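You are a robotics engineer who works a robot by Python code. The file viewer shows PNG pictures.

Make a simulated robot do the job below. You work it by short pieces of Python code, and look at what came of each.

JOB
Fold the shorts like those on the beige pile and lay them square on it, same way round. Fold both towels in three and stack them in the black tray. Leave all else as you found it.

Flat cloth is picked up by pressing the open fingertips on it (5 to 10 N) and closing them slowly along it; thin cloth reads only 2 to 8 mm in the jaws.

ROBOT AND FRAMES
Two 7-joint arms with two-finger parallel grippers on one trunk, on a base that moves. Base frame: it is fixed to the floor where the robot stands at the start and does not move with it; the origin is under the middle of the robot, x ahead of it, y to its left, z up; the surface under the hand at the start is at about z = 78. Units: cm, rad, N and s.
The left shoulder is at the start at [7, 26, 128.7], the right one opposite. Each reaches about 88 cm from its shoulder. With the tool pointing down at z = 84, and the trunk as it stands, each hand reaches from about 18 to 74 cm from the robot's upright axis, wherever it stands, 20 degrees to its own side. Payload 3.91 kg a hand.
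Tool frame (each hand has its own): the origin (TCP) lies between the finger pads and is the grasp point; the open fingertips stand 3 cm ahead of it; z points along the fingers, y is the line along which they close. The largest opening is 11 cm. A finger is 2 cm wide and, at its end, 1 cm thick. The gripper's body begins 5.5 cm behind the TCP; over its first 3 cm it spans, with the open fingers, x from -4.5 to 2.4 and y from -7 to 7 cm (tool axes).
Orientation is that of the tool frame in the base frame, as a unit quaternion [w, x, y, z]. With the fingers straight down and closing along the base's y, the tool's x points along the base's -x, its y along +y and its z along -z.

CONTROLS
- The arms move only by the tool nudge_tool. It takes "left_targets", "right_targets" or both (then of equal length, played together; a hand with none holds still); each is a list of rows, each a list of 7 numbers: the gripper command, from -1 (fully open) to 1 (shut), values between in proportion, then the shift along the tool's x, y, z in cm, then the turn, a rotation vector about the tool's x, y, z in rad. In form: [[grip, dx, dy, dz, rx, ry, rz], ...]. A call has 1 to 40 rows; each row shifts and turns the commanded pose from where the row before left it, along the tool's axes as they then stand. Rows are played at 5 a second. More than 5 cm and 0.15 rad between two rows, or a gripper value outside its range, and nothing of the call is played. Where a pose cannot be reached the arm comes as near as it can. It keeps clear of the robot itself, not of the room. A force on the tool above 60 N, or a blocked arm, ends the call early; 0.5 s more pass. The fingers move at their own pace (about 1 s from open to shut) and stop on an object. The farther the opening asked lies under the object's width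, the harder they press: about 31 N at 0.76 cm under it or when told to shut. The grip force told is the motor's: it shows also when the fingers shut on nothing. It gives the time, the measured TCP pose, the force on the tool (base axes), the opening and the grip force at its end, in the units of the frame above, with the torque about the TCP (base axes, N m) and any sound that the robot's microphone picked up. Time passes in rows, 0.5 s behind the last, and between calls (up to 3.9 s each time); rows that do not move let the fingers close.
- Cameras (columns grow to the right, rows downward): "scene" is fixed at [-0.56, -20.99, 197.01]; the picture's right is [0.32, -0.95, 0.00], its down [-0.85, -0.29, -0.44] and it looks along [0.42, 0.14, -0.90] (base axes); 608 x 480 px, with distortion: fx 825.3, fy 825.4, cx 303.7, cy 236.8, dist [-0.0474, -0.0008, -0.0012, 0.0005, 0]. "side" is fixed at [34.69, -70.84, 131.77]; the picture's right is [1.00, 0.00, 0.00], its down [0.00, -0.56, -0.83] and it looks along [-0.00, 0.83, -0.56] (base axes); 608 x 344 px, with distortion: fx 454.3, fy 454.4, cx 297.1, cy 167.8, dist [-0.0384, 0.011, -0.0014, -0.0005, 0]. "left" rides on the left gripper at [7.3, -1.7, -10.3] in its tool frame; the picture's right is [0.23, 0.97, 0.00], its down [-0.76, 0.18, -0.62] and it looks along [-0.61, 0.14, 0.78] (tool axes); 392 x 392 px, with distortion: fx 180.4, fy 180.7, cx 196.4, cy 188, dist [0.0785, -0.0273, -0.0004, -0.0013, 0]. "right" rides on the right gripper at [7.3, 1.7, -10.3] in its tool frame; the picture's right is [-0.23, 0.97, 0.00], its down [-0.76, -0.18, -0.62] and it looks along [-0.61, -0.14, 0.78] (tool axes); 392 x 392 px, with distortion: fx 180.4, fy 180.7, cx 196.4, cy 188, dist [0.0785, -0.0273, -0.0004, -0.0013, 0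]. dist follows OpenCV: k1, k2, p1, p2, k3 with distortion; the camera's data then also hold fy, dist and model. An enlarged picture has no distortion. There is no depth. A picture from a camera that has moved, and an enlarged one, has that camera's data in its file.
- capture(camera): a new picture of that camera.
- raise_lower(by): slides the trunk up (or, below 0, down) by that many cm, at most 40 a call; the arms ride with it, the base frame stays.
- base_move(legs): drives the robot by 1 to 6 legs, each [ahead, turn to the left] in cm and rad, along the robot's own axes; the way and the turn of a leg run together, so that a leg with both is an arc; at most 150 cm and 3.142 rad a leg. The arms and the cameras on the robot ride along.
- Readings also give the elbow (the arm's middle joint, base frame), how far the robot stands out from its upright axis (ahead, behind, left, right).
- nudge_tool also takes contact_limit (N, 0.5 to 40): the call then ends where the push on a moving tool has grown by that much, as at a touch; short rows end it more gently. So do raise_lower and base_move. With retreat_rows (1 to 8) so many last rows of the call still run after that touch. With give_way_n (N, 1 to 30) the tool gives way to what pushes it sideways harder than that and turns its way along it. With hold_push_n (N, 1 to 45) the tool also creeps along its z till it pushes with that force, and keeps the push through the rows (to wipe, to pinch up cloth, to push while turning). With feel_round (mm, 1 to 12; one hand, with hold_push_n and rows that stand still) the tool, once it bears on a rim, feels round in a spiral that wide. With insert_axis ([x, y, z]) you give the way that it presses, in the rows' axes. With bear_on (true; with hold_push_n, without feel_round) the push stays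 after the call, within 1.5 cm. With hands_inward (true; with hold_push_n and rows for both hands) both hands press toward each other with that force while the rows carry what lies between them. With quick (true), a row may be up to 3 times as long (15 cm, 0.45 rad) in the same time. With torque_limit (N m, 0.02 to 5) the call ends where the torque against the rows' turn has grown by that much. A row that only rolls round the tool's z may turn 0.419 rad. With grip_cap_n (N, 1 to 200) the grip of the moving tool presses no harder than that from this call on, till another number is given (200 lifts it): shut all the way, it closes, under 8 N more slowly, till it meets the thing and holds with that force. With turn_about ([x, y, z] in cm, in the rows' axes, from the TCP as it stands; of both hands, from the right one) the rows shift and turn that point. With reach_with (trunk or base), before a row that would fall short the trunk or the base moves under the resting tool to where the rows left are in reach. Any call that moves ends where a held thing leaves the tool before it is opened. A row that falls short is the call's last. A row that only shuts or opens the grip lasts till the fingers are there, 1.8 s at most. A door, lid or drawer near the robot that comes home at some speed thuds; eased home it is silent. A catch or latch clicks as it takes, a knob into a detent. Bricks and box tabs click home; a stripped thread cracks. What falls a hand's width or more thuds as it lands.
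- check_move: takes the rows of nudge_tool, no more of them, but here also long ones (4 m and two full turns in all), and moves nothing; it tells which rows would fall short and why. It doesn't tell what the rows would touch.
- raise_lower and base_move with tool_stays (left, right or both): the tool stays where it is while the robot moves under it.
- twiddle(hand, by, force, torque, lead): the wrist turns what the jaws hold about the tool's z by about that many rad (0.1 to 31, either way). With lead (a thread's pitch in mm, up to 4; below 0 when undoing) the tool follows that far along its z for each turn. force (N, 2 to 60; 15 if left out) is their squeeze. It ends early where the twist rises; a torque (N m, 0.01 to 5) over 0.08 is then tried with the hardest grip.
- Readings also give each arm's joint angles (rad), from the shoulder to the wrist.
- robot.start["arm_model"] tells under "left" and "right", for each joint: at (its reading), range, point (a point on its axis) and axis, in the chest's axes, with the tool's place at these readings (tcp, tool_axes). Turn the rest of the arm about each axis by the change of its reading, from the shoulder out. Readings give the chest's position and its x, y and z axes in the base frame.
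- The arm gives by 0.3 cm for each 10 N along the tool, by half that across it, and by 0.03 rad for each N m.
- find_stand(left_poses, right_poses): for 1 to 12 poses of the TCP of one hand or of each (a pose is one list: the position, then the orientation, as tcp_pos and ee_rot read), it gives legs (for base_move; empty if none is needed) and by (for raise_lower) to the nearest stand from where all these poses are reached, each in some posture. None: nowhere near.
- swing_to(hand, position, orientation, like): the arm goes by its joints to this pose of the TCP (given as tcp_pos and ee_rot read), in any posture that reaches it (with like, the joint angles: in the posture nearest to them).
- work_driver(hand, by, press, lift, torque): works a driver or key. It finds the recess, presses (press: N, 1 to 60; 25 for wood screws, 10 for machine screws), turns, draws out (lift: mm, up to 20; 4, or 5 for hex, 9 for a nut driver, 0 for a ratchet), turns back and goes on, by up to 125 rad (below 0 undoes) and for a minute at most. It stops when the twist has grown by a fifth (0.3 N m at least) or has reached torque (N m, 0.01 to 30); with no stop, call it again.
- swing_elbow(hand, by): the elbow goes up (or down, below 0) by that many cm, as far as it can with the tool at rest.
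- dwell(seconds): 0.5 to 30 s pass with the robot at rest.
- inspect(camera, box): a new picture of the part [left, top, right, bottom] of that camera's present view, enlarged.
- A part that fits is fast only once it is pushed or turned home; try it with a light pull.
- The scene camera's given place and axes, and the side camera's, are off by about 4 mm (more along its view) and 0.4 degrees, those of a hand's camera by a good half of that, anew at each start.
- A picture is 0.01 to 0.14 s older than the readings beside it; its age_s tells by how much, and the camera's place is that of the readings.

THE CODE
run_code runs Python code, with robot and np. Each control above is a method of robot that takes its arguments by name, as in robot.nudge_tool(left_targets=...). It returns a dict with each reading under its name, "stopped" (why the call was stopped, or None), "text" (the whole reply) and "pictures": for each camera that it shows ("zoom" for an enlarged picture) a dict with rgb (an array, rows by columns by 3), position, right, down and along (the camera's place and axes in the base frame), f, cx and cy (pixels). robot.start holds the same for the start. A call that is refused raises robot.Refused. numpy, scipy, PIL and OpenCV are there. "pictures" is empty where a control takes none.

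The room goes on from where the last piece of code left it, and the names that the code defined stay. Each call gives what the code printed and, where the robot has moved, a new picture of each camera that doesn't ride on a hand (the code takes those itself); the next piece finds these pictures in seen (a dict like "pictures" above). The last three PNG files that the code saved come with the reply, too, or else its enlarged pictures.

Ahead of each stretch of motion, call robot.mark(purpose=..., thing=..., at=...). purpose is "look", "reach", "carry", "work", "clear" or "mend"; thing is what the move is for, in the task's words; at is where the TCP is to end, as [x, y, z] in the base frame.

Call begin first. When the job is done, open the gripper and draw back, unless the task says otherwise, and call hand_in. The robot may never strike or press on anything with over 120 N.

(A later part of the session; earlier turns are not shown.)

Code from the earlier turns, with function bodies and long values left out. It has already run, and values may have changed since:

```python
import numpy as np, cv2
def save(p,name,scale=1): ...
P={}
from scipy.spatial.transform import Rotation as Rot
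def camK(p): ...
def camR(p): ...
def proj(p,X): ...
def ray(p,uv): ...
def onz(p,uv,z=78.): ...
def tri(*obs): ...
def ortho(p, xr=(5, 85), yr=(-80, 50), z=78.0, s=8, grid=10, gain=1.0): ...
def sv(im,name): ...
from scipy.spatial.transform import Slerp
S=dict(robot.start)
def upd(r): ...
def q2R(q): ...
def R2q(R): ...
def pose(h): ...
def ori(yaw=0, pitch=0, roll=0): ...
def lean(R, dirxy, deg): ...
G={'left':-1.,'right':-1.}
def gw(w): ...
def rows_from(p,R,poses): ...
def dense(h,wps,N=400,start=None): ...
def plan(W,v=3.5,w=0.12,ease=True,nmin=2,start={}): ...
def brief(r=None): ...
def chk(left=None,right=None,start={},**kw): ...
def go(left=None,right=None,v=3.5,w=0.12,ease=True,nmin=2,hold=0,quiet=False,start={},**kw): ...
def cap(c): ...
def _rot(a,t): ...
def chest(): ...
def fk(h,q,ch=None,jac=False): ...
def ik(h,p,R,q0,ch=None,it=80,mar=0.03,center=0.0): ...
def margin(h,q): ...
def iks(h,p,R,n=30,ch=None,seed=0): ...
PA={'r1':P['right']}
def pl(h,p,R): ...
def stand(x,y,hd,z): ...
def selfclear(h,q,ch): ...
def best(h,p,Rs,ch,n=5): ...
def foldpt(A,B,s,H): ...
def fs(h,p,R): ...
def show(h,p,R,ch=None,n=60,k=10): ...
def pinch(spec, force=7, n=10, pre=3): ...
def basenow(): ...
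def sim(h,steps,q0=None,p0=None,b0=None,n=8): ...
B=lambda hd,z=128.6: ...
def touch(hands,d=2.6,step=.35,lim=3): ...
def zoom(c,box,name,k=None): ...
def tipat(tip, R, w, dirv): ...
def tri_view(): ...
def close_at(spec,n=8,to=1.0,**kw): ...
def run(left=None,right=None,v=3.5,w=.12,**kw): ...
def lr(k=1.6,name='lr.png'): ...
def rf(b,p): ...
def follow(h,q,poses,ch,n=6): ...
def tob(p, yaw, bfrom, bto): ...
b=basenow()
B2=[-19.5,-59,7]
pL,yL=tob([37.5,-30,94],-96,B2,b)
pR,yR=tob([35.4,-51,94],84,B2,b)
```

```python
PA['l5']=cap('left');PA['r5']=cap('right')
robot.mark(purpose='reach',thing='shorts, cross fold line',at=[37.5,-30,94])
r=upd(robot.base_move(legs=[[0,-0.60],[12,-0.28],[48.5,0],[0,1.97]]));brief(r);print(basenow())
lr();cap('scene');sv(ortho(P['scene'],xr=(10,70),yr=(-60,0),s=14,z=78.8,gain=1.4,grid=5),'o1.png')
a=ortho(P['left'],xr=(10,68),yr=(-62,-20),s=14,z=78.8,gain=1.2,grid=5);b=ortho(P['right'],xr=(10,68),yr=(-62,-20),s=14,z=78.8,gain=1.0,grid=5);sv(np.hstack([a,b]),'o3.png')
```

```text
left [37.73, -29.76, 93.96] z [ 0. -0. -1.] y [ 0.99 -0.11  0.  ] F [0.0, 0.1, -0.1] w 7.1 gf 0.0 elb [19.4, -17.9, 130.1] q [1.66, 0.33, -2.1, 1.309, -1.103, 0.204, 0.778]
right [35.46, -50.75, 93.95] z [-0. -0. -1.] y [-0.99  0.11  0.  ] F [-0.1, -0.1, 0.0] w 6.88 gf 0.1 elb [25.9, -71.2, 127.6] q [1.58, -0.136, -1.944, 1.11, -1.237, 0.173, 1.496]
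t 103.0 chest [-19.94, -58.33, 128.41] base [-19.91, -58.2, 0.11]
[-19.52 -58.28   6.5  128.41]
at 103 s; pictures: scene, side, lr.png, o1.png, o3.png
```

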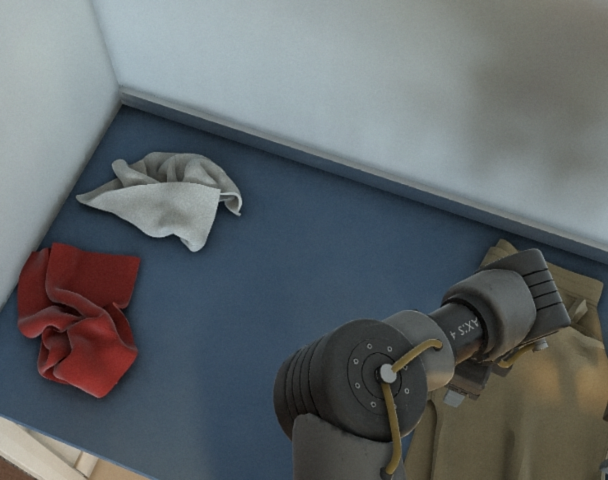

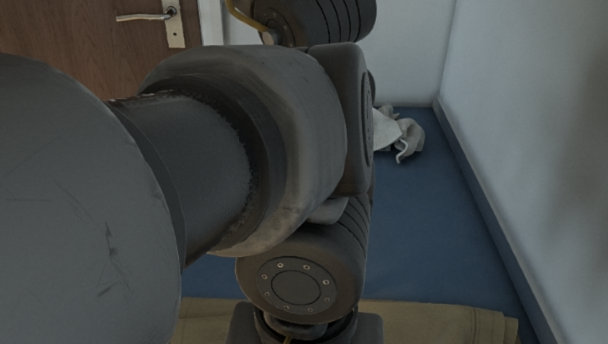

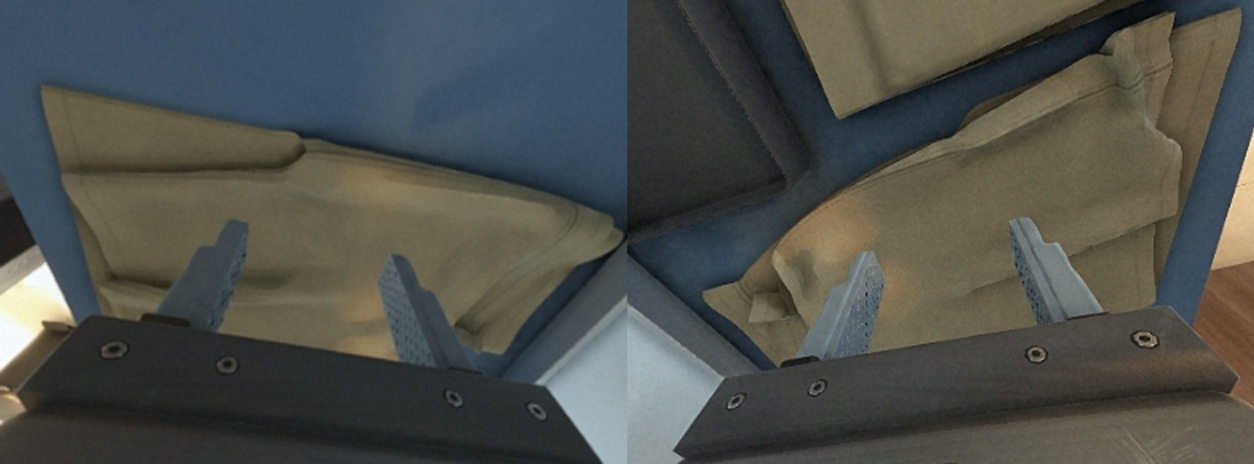

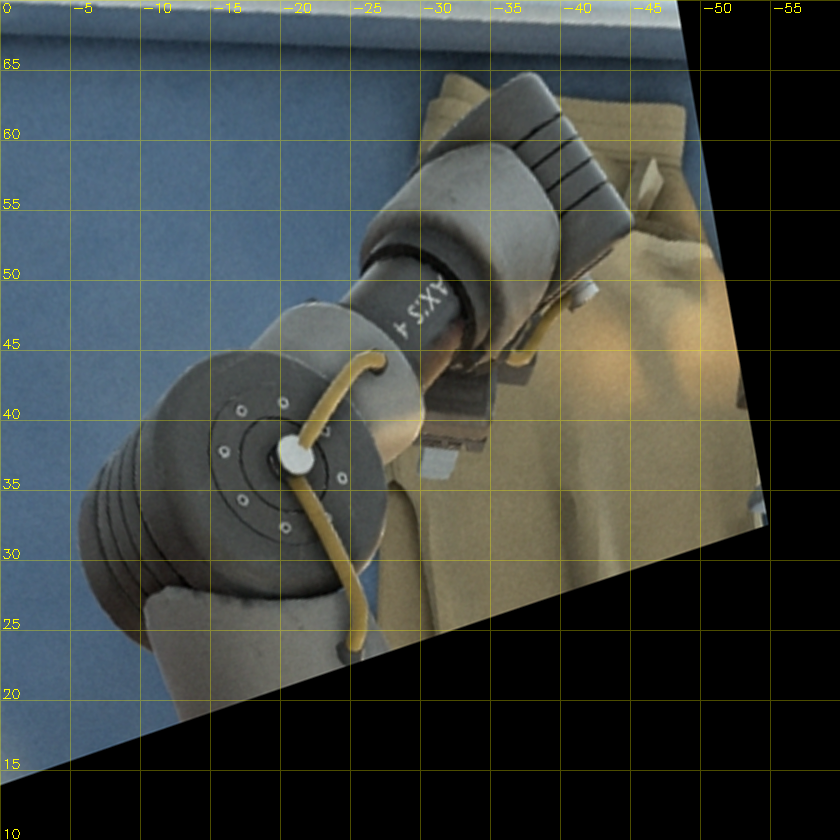

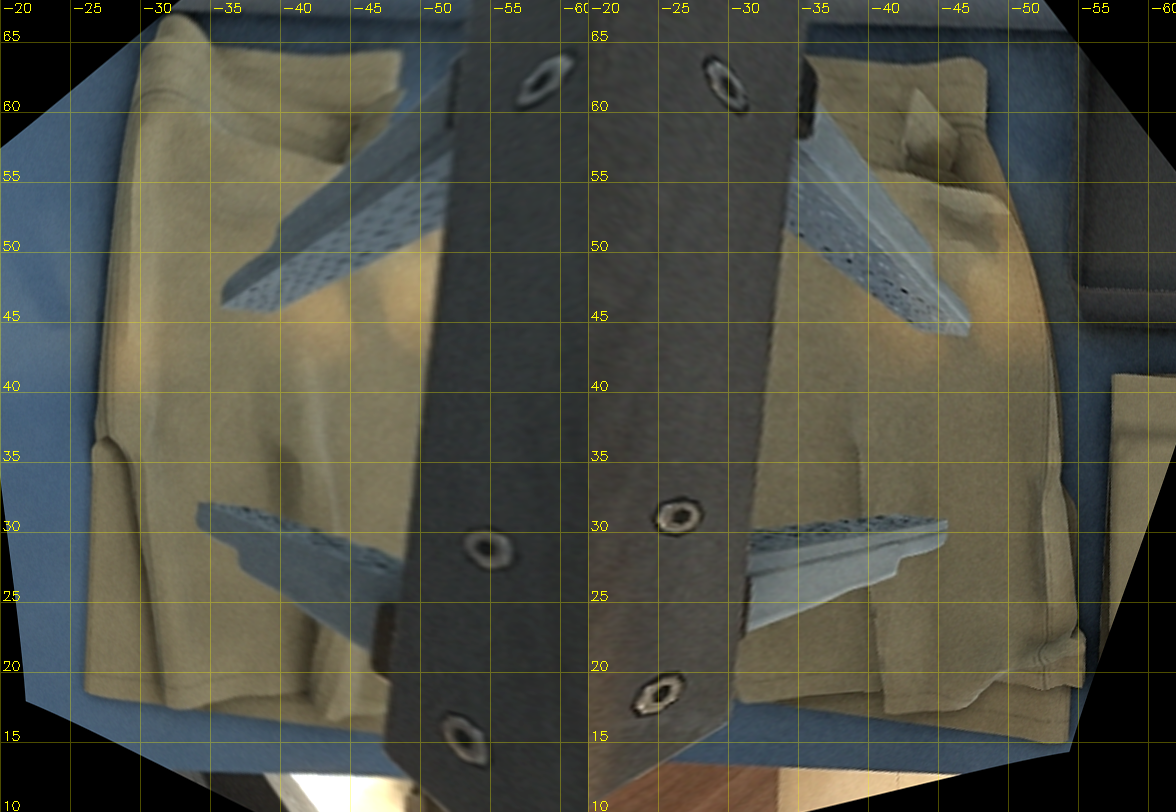

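```python
robot.mark(purpose='mend',thing='shorts, smooth the top leg',at=[22.4,-51.8,84])
RLs=ori(-96,12);RRs=ori(84,4)
run(left=[([24.2,-36.8,85],RLs,gw(7))],right=[([22.3,-51.6,84.5],RRs,gw(3.6))],v=3)
lr()
a=ortho(P['left'],xr=(12,38),yr=(-52,-22),s=22,z=79,gain=1.3,grid=2);b=ortho(P['right'],xr=(12,38),yr=(-60,-30),s=22,z=79,gain=1.3,grid=2);sv(np.hstack([a,b]),'o3.png')
```

```text
8 rows: every row is in reach
left [24.24, -36.84, 85.03] z [-0.02 -0.21 -0.98] y [ 0.99 -0.11 -0.  ] F [0.2, 0.3, -0.4] w 7.1 gf 0.1 elb [16.5, -12.8, 122.5] q [1.442, 0.485, -2.033, 1.768, -0.897, -0.101, 1.009]
right [22.27, -51.64, 84.5] z [ 0.01  0.07 -1.  ] y [-0.99  0.11  0.  ] F [0.0, -0.2, -0.1] w 3.48 gf 0.1 elb [25.9, -74.8, 119.8] q [1.372, -0.044, -1.948, 1.578, -1.134, -0.218, 1.827]
t 105.6 chest [-19.94, -58.32, 128.39] base [-19.91, -58.2, 0.11]
  > left joints allow a turn about the tool's z of: [4.189, -2.094]
  > right joints allow a turn about the tool's z of: [1.222, -5.061]
at 106 s; pictures: scene, side, lr.png, o3.png
```

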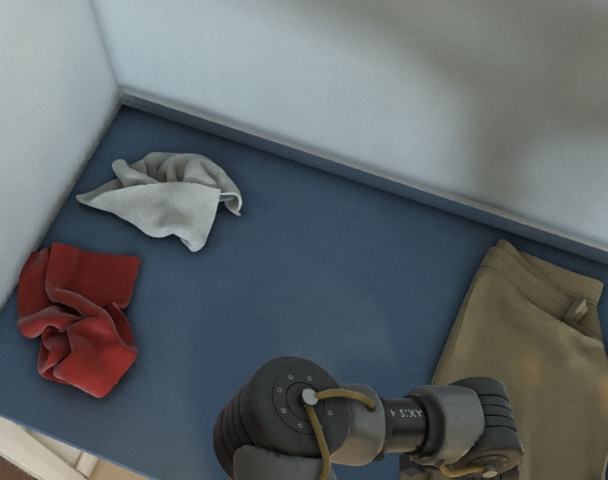

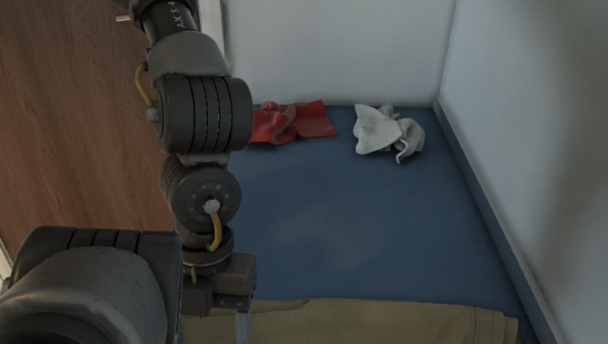

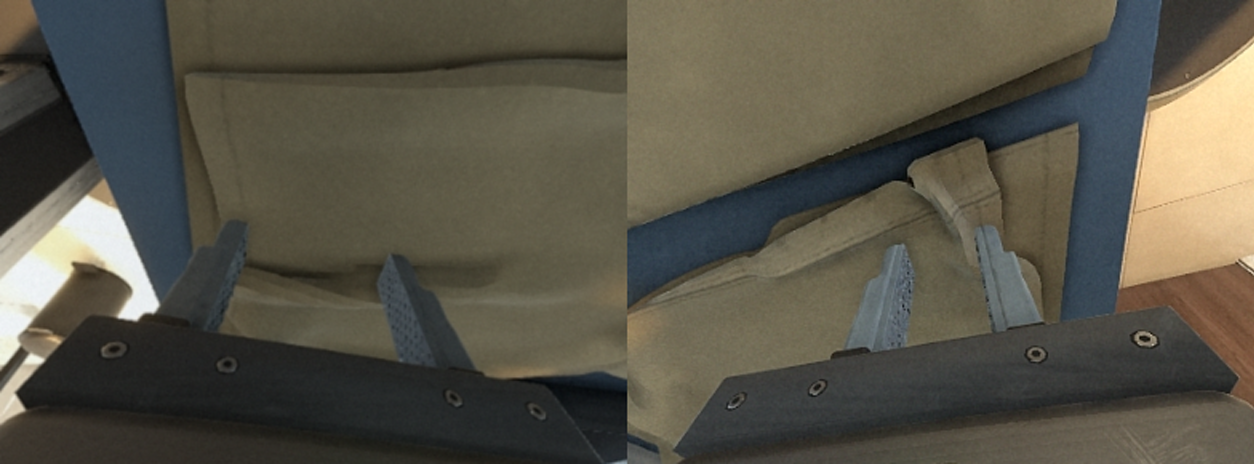

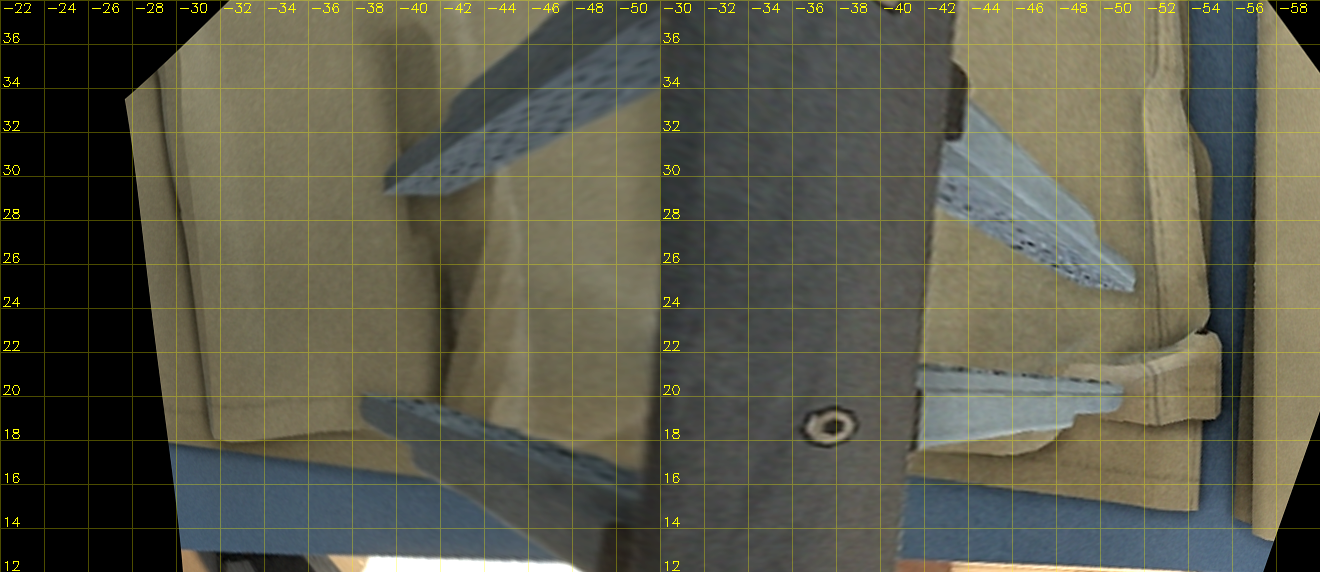

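```python
def slide(h,d,force,n=8,g=None,pre=1,**kw):
    p,R=pose(h);v=R.inv().apply(d)/n;g0=G[h];g=g0 if g is None else g
    rows=[[g0,0,0,0,0,0,0]]*pre+[[float(g0+(g-g0)*(i+1)/n),float(v[0]),float(v[1]),float(v[2]),0,0,0] for i in range(n)]
    r=upd(robot.nudge_tool(**{h+'_targets':rows},hold_push_n=force,**kw));G[h]=g
    print('slide',r['stopped'],S[h+'_tcp_pos'],S[h+'_wrist_force'],S[h+'_grip_width']);return r
robot.mark(purpose='mend',thing='shorts, spread the hem corner',at=[20.4,-51.4,81.7])
go(right=[([22.3,-51.7,83.2],RRs)],left=[([24.2,-36.8,83],RLs)],v=1.5,quiet=True)
touch(['right'],d=1.8,step=.2,lim=1.2)
slide('right',[-1.9,.2,0],1.6,g=gw(7.3))
lr();b=ortho(P['right'],xr=(12,38),yr=(-60,-30),s=22,z=79,gain=1.3,grid=2);sv(b,'o3.png')
```

```text
touch stopped in row 9 (right hand): the force on the tool changed by as much as was asked; the commanded pose now lies on the row's line, as far along as the tool got [('right', [22.35, -51.64, 81.74], [0.0, -0.3, 0.7])]
slide None [20.46, -51.38, 81.6] [0.8, -0.3, 0.9] 7.33
at 111 s; pictures: scene, side, lr.png, o3.png
```

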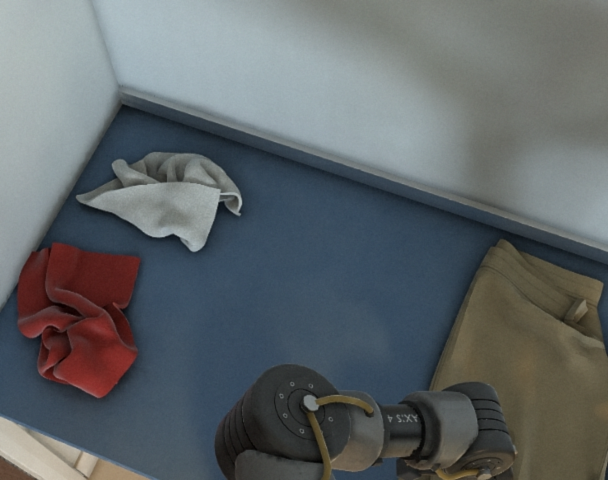

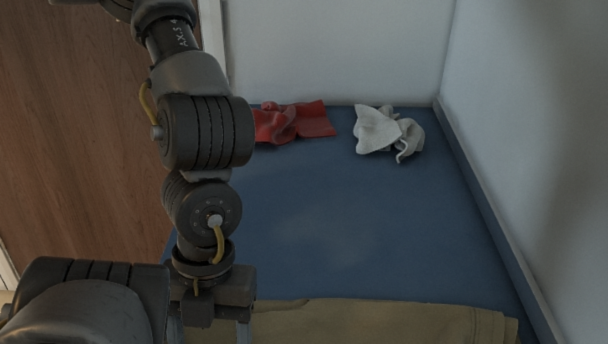

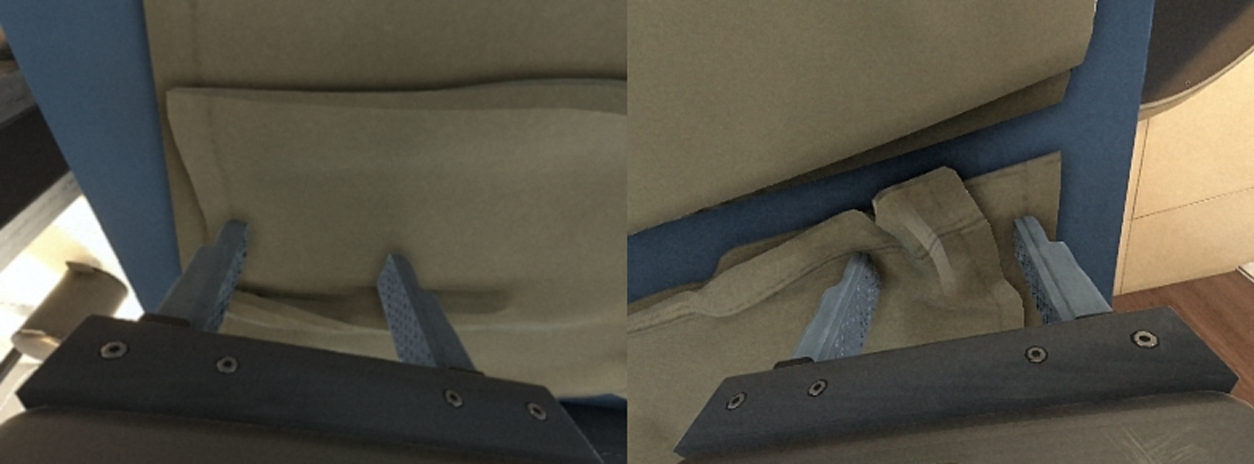

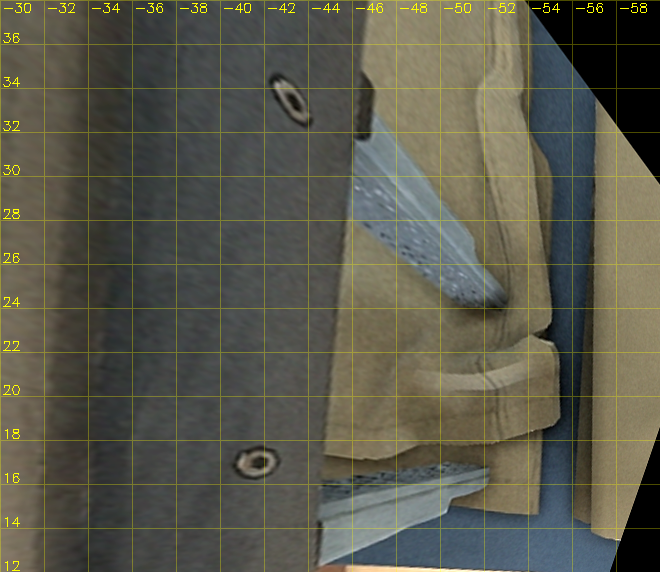

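```python
robot.mark(purpose='mend',thing='shorts, stroke the pleat out',at=[24.7,-31,81.7])
r=upd(robot.nudge_tool(right_targets=[[G['right'],0,0,0,0,0,0]]*4,hold_push_n=6,bear_on=True));print(S['right_wrist_force'],S['right_tcp_pos'])
touch(['left'],d=1.8,step=.25,lim=1.5)
slide('left',[.5,5.8,0],3.5,n=10,pre=2)
lr();a=ortho(P['left'],xr=(12,38),yr=(-50,-20),s=22,z=79,gain=1.3,grid=2);b=ortho(P['right'],xr=(12,38),yr=(-60,-30),s=22,z=79,gain=1.3,grid=2);sv(np.hstack([a,b]),'o3.png')
```

```text
[0.7, -0.3, 4.8] [20.38, -51.39, 81.46]
touch stopped in row 8 (left hand): the force on the tool changed by as much as was asked; the commanded pose now lies on the row's line, as far along as the tool got [('left', [24.15, -36.82, 81.69], [-0.3, 0.2, 1.2])]
slide None [24.63, -31.5, 81.54] [-0.1, -6.0, 8.9] 6.99
at 117 s; pictures: scene, side, lr.png, o3.png
```

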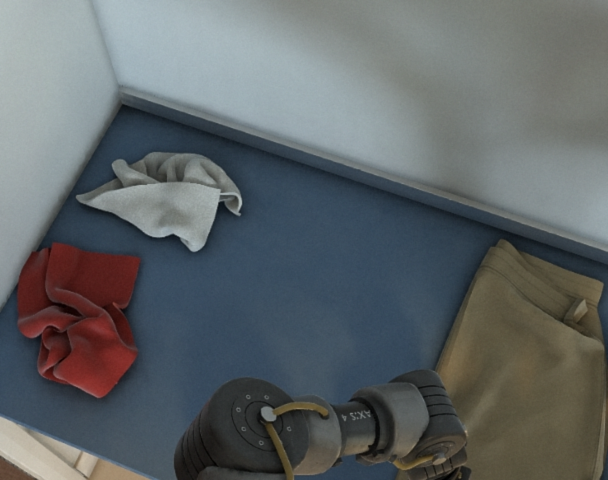

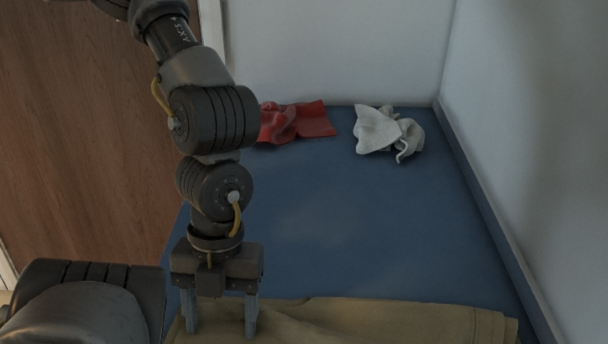

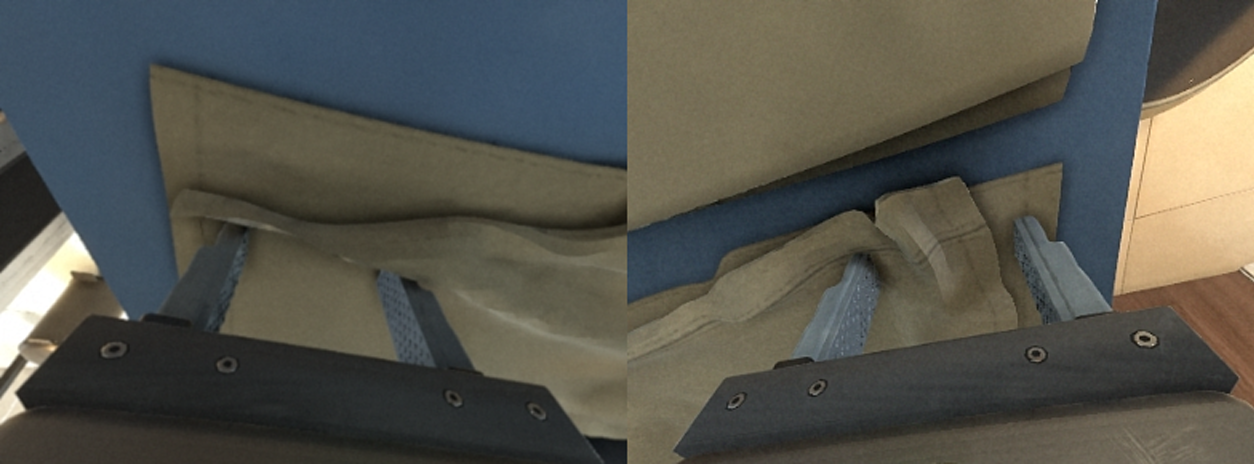

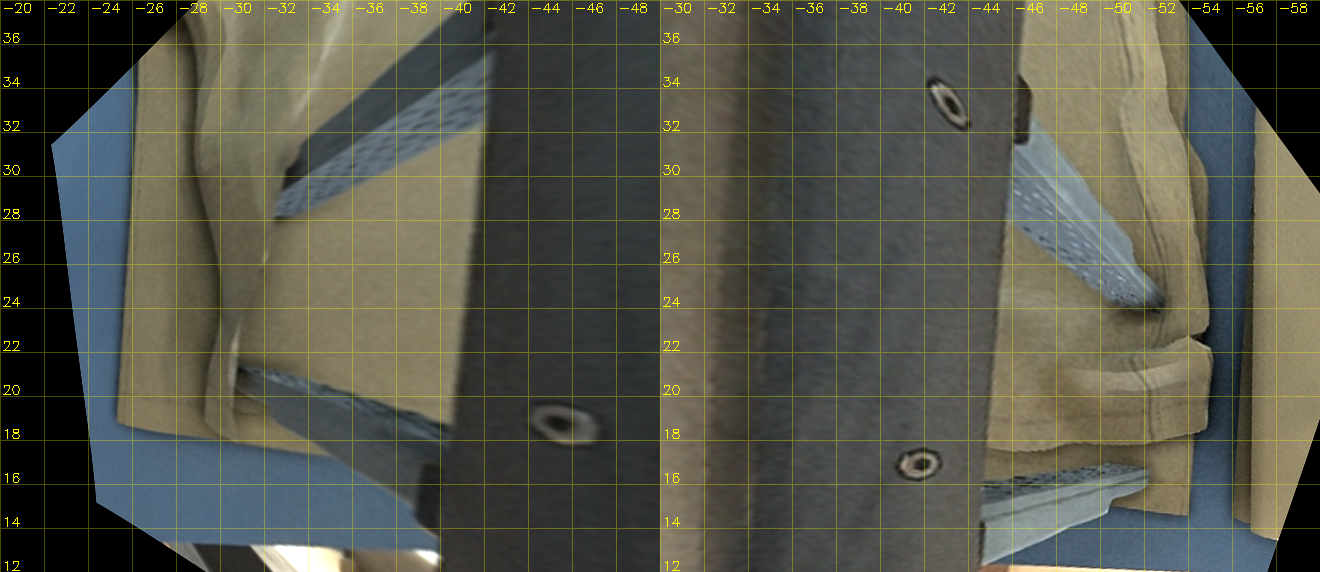

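```python
robot.mark(purpose='mend',thing='shorts, brush the loop flat',at=[25,-26,82.4])
go(left=[([24.6,-31.3,82.3],RLs),([25,-26,82.3],RLs)],v=1.2,quiet=True)
robot.mark(purpose='reach',thing='shorts, cross fold line',at=[38.3,-29.5,86])
run(left=[([26,-25.5,85],ori(-96,9)),([33,-27,89],ori(-96,3)),([38.3,-29.5,87.5],ori(-96,0),gw(7))],right=[([21,-51.4,85],RRs),([29,-51,89],ori(84,2)),([35.8,-50.8,87.5],ori(84,0),gw(7))],v=3)
lr();a=ortho(P['left'],xr=(10,68),yr=(-62,-20),s=14,z=78.8,gain=1.3,grid=5);b=ortho(P['right'],xr=(10,68),yr=(-62,-20),s=14,z=78.8,gain=1.3,grid=5);sv(np.hstack([a,b]),'o3.png')
```

```text
9 rows: every row is in reach
left [38.3, -29.48, 87.49] z [-0.  0. -1.] y [ 0.99 -0.1  -0.  ] F [0.1, -0.1, -0.2] w 7.03 gf 0.1 elb [19.8, -19.3, 124.8] q [1.517, 0.293, -2.084, 1.148, -1.063, 0.161, 0.695]
right [35.91, -50.91, 87.11] z [-0.01  0.   -1.  ] y [-0.99  0.11  0.01] F [0.2, -0.3, 0.1] w 6.99 gf 0.0 elb [24.9, -69.9, 122.5] q [1.447, -0.18, -2.009, 0.939, -1.161, 0.152, 1.393]
t 121.5 chest [-19.92, -58.33, 128.36] base [-19.91, -58.2, 0.11]
  > left joints allow a turn about the tool's z of: [4.014, -2.618]
  > right joints allow a turn about the tool's z of: [1.92, -4.712]
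at 122 s; pictures: scene, side, lr.png, o3.png
```

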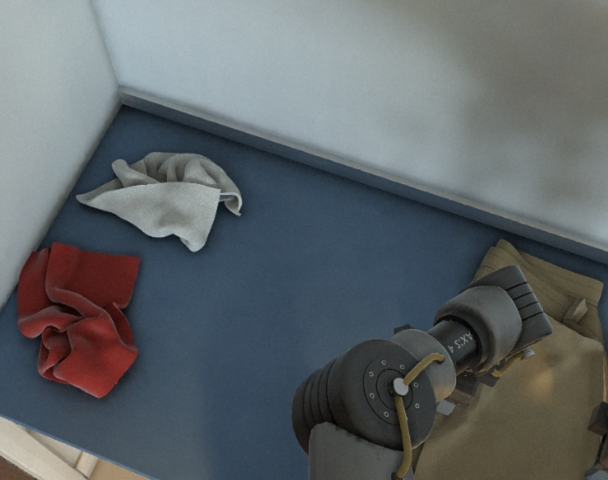

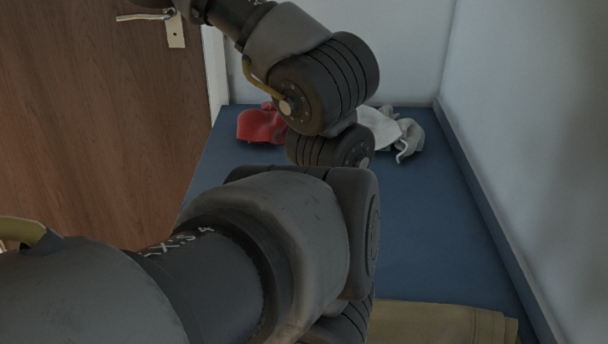

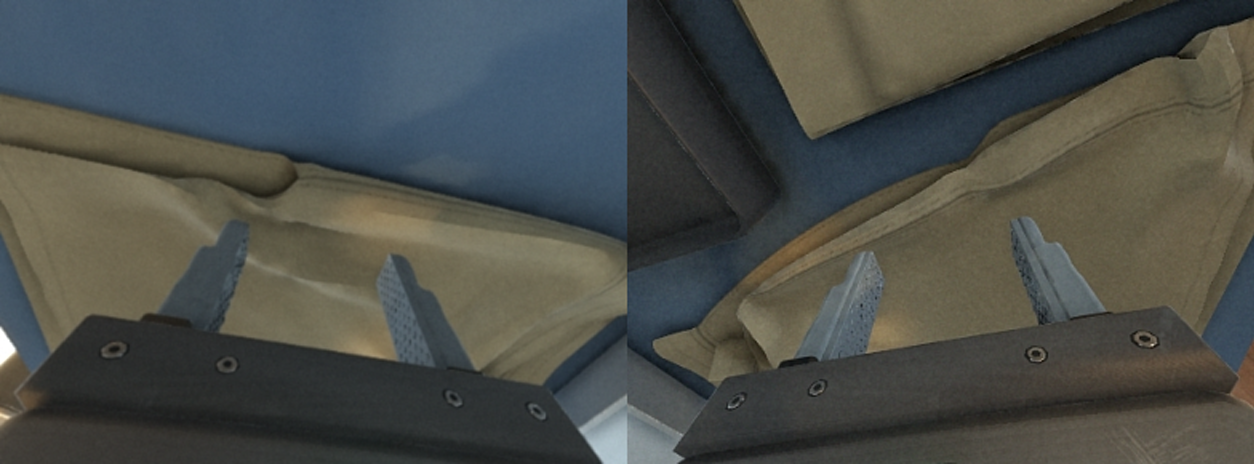

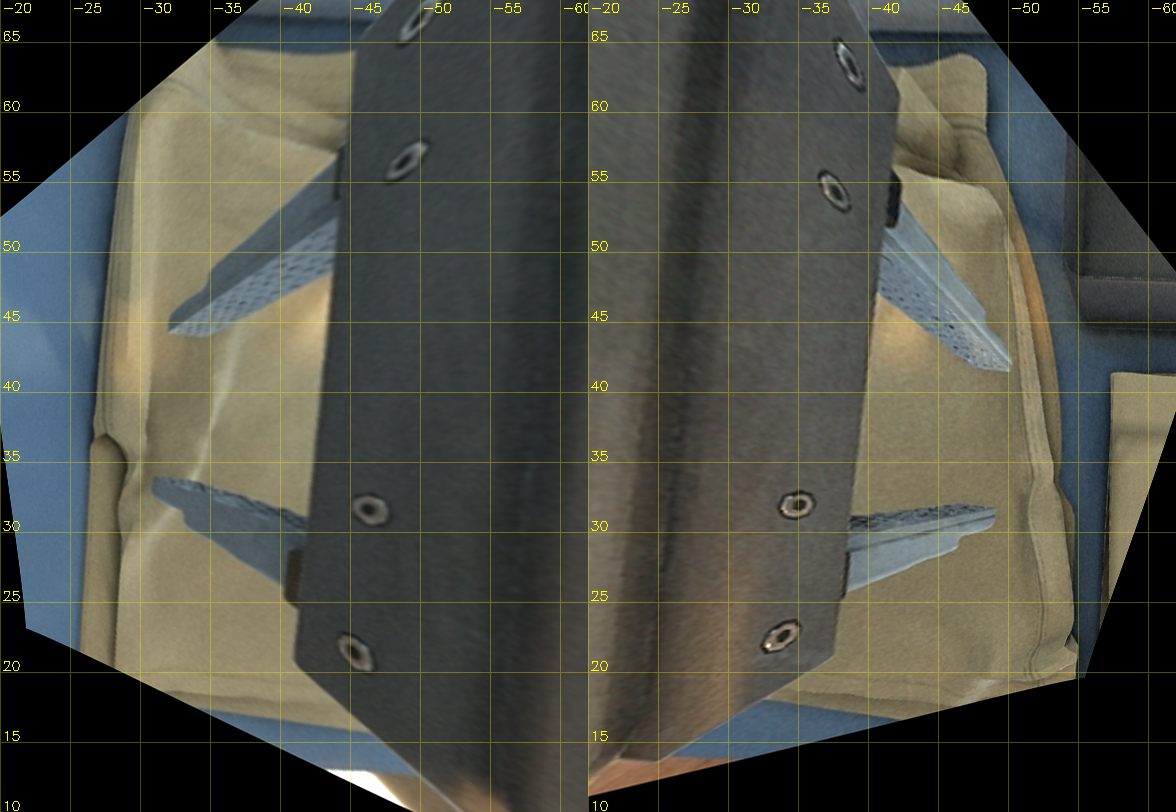

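```python
robot.mark(purpose='reach',thing='shorts, cross fold line',at=[38.2,-30,81.7])
run(left=[([38.2,-30,82.1],ori(-96))],right=[([36.0,-50.4,82.1],ori(84))],v=2,quiet=True)
robot.mark(purpose='work',thing='shorts, pinch the cross fold',at=[38.2,-30,81.5])
pinch({'left':(0,0),'right':(0,0)},force=9,n=14,pre=6)
lr(2)
```

```text
5 rows: every row is in reach
left [38.19, -30.1, 81.6] z [ 0.  0. -1.] y [ 1.  -0.1  0. ] F [-1.1, 0.0, 9.7] w 0.81 gf 31.0 elb [19.9, -21.8, 120.5] q [1.403, 0.223, -2.136, 0.993, -0.97, 0.164, 0.661]
right [35.95, -50.42, 81.46] z [ 0.01 -0.   -1.  ] y [-0.99  0.1  -0.01] F [1.6, 0.2, 9.0] w 1.29 gf 28.6 elb [22.7, -67.3, 118.2] q [1.325, -0.26, -2.091, 0.724, -1.084, 0.154, 1.306]
t 130.4 chest [-20.16, -58.41, 128.44] base [-19.91, -58.2, 0.11]
  > left joints allow a turn about the tool's z of: [3.84, -2.793]
  > right joints allow a turn about the tool's z of: [2.967, -4.712]
at 130 s; pictures: scene, side, lr.png
```

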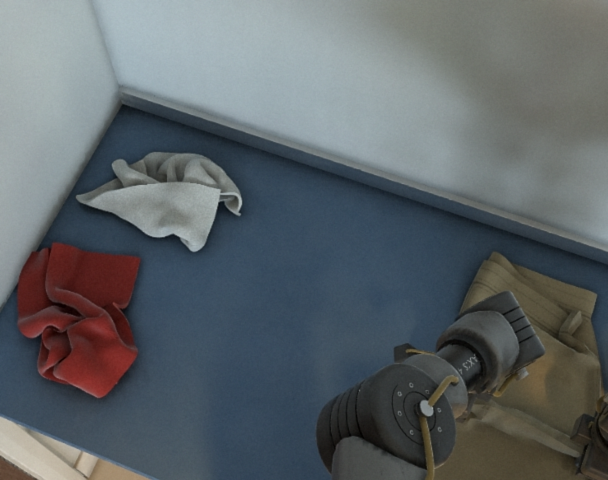

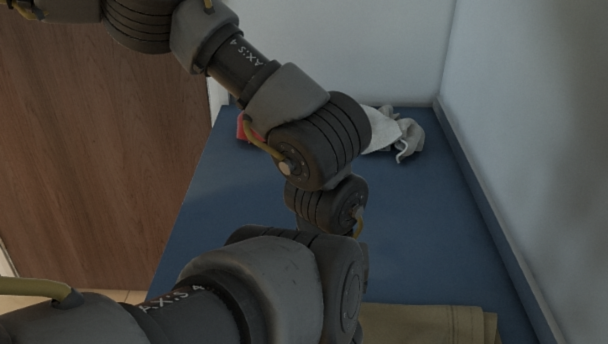

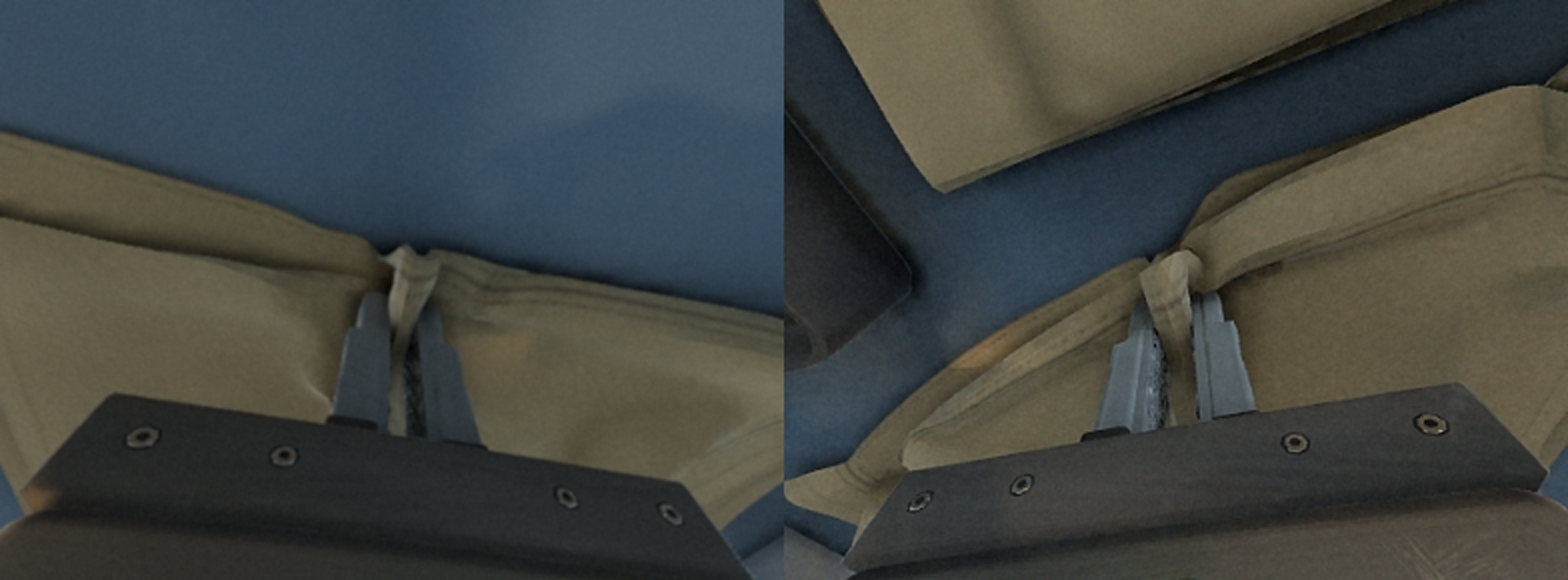

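```python
robot.mark(purpose='carry',thing='shorts',at=[38.2,-30,99])
run(left=[([38.2,-30,99],lean(ori(-96),(1,0),5))],right=[([36.0,-50.4,99],lean(ori(84),(1,0),5))],v=2.2)
lr(2)
```

```text
10 rows: every row is in reach
left [38.24, -29.96, 98.58] z [ 0.09  0.   -1.  ] y [ 0.99 -0.11  0.09] F [-0.2, -0.6, -1.7] w 0.81 gf 30.9 elb [18.4, -16.1, 132.7] q [1.726, 0.386, -2.021, 1.422, -1.154, 0.127, 0.826]
right [36.17, -50.48, 98.54] z [ 0.08  0.   -1.  ] y [-0.99  0.11 -0.08] F [0.2, 0.4, -0.9] w 1.07 gf 31.6 elb [25.8, -71.7, 132.1] q [1.702, -0.127, -1.977, 1.23, -1.201, 0.183, 1.599]
t 132.8 chest [-19.95, -58.36, 128.42] base [-19.91, -58.2, 0.11]
  > left joints allow a turn about the tool's z of: [4.014, -2.269]
  > right joints allow a turn about the tool's z of: [1.571, -4.887]
at 133 s; pictures: scene, side, lr.png
```

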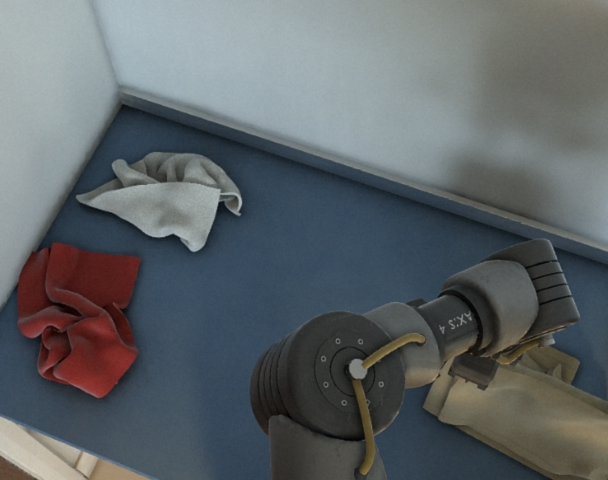

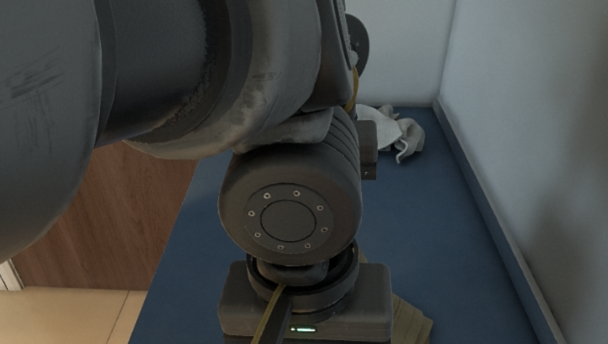

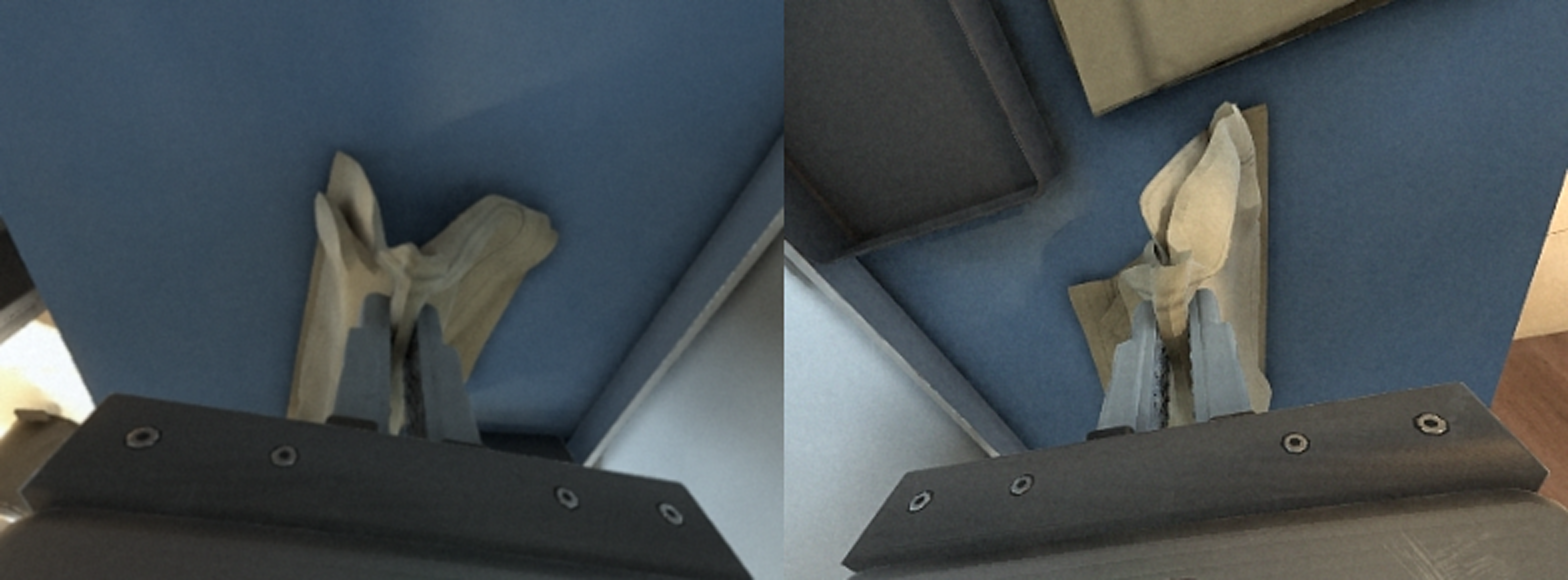

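```python
robot.mark(purpose='carry',thing='shorts',at=[43,-60.8,109.5])
r=upd(robot.raise_lower(by=13));print(r['stopped'],S['left_tcp_pos'],S['right_tcp_pos'])
r=upd(robot.base_move(legs=[[0,float(np.radians(-15))]]));brief(r);print(basenow())
def laypose(xt,h,tilt,yl=-60.8,yr=-81.3):
    out=[]
    for yw,y,dx in((-91.7,yl,0),(88.3,yr,-.6)):
        R=lean(ori(yw),(1,-.03),tilt);out.append((np.array([xt+dx,y,80.3+h])-R.apply([0,0,3]),R))
    return out
seq=[laypose(45,26.5,15),laypose(45,19,18),laypose(43,15.5,20),laypose(36,13.5,24),laypose(28.5,9.8,29),laypose(22,5.2,34),laypose(17.2,2.2,38)]
chk(left=[s[0] for s in seq],right=[s[1] for s in seq])
```

```text
None [38.27, -29.91, 111.42] [36.25, -50.4, 111.38]
left [43.7, -46.29, 111.51] z [ 0.08 -0.02 -1.  ] y [ 0.93 -0.37  0.09] F [-0.3, -1.0, -1.0] w 0.81 gf 30.5 elb [28.2, -27.6, 145.6] q [1.724, 0.387, -2.018, 1.422, -1.155, 0.126, 0.824]
right [36.32, -65.6, 111.53] z [ 0.08 -0.02 -1.  ] y [-0.93  0.36 -0.08] F [0.3, 0.4, -1.2] w 1.07 gf 31.3 elb [20.8, -83.3, 145.1] q [1.703, -0.126, -1.976, 1.23, -1.203, 0.185, 1.597]
t 137.2 chest [-19.9, -58.47, 141.35] base [-20.21, -58.44, -0.154]
[-19.48 -58.53  -8.74 141.35]
20 rows: every row is in reach
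at 138 s; pictures: scene, side
```

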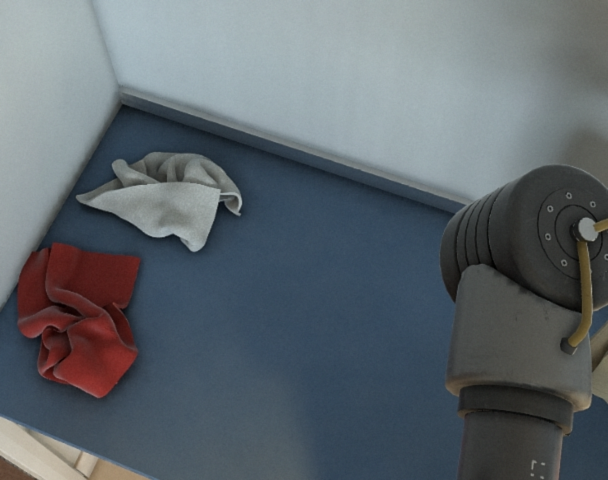

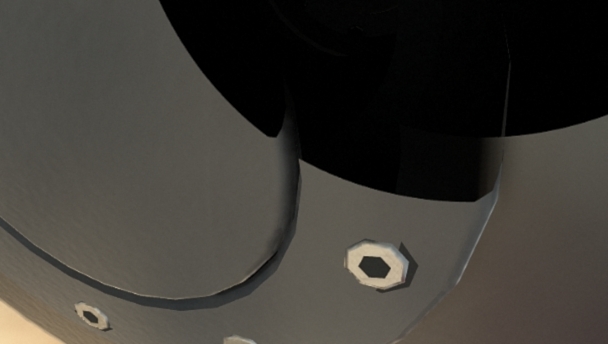

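```python
robot.mark(purpose='carry',thing='shorts',at=[43.2,-60.8,110.5])
s=laypose(44,27.3,15)
run(left=[s[0]],right=[s[1]],v=2.5)
lr(2);PA['l6']=P['left'];PA['r6']=P['right']
a=ortho(P['left'],xr=(10,70),yr=(-95,-50),s=13,z=80.3,gain=1.3,grid=5);b=ortho(P['right'],xr=(10,70),yr=(-95,-50),s=13,z=80.3,gain=1.3,grid=5);sv(np.hstack([a,b]),'o3.png')
```

```text
9 rows: every row is in reach
left [43.17, -60.66, 110.48] z [ 0.26 -0.01 -0.97] y [ 0.96 -0.03  0.26] F [-0.1, -0.7, -1.4] w 0.78 gf 30.1 elb [28.4, -39.3, 142.9] q [1.639, 0.08, -1.915, 1.288, -1.201, -0.099, 1.34]
right [42.62, -81.17, 110.54] z [ 0.26 -0.01 -0.97] y [-0.97  0.03 -0.26] F [0.1, 0.2, -1.0] w 1.07 gf 31.3 elb [19.4, -94.9, 146.0] q [1.737, 0.176, -2.142, 1.326, -0.953, 0.052, 1.072]
t 140.7 chest [-19.9, -58.34, 141.37] base [-20.21, -58.44, -0.154]
  > left joints allow a turn about the tool's z of: [4.712, -1.745]
  > right joints allow a turn about the tool's z of: [2.269, -4.189]
at 141 s; pictures: scene, side, lr.png, o3.png
```

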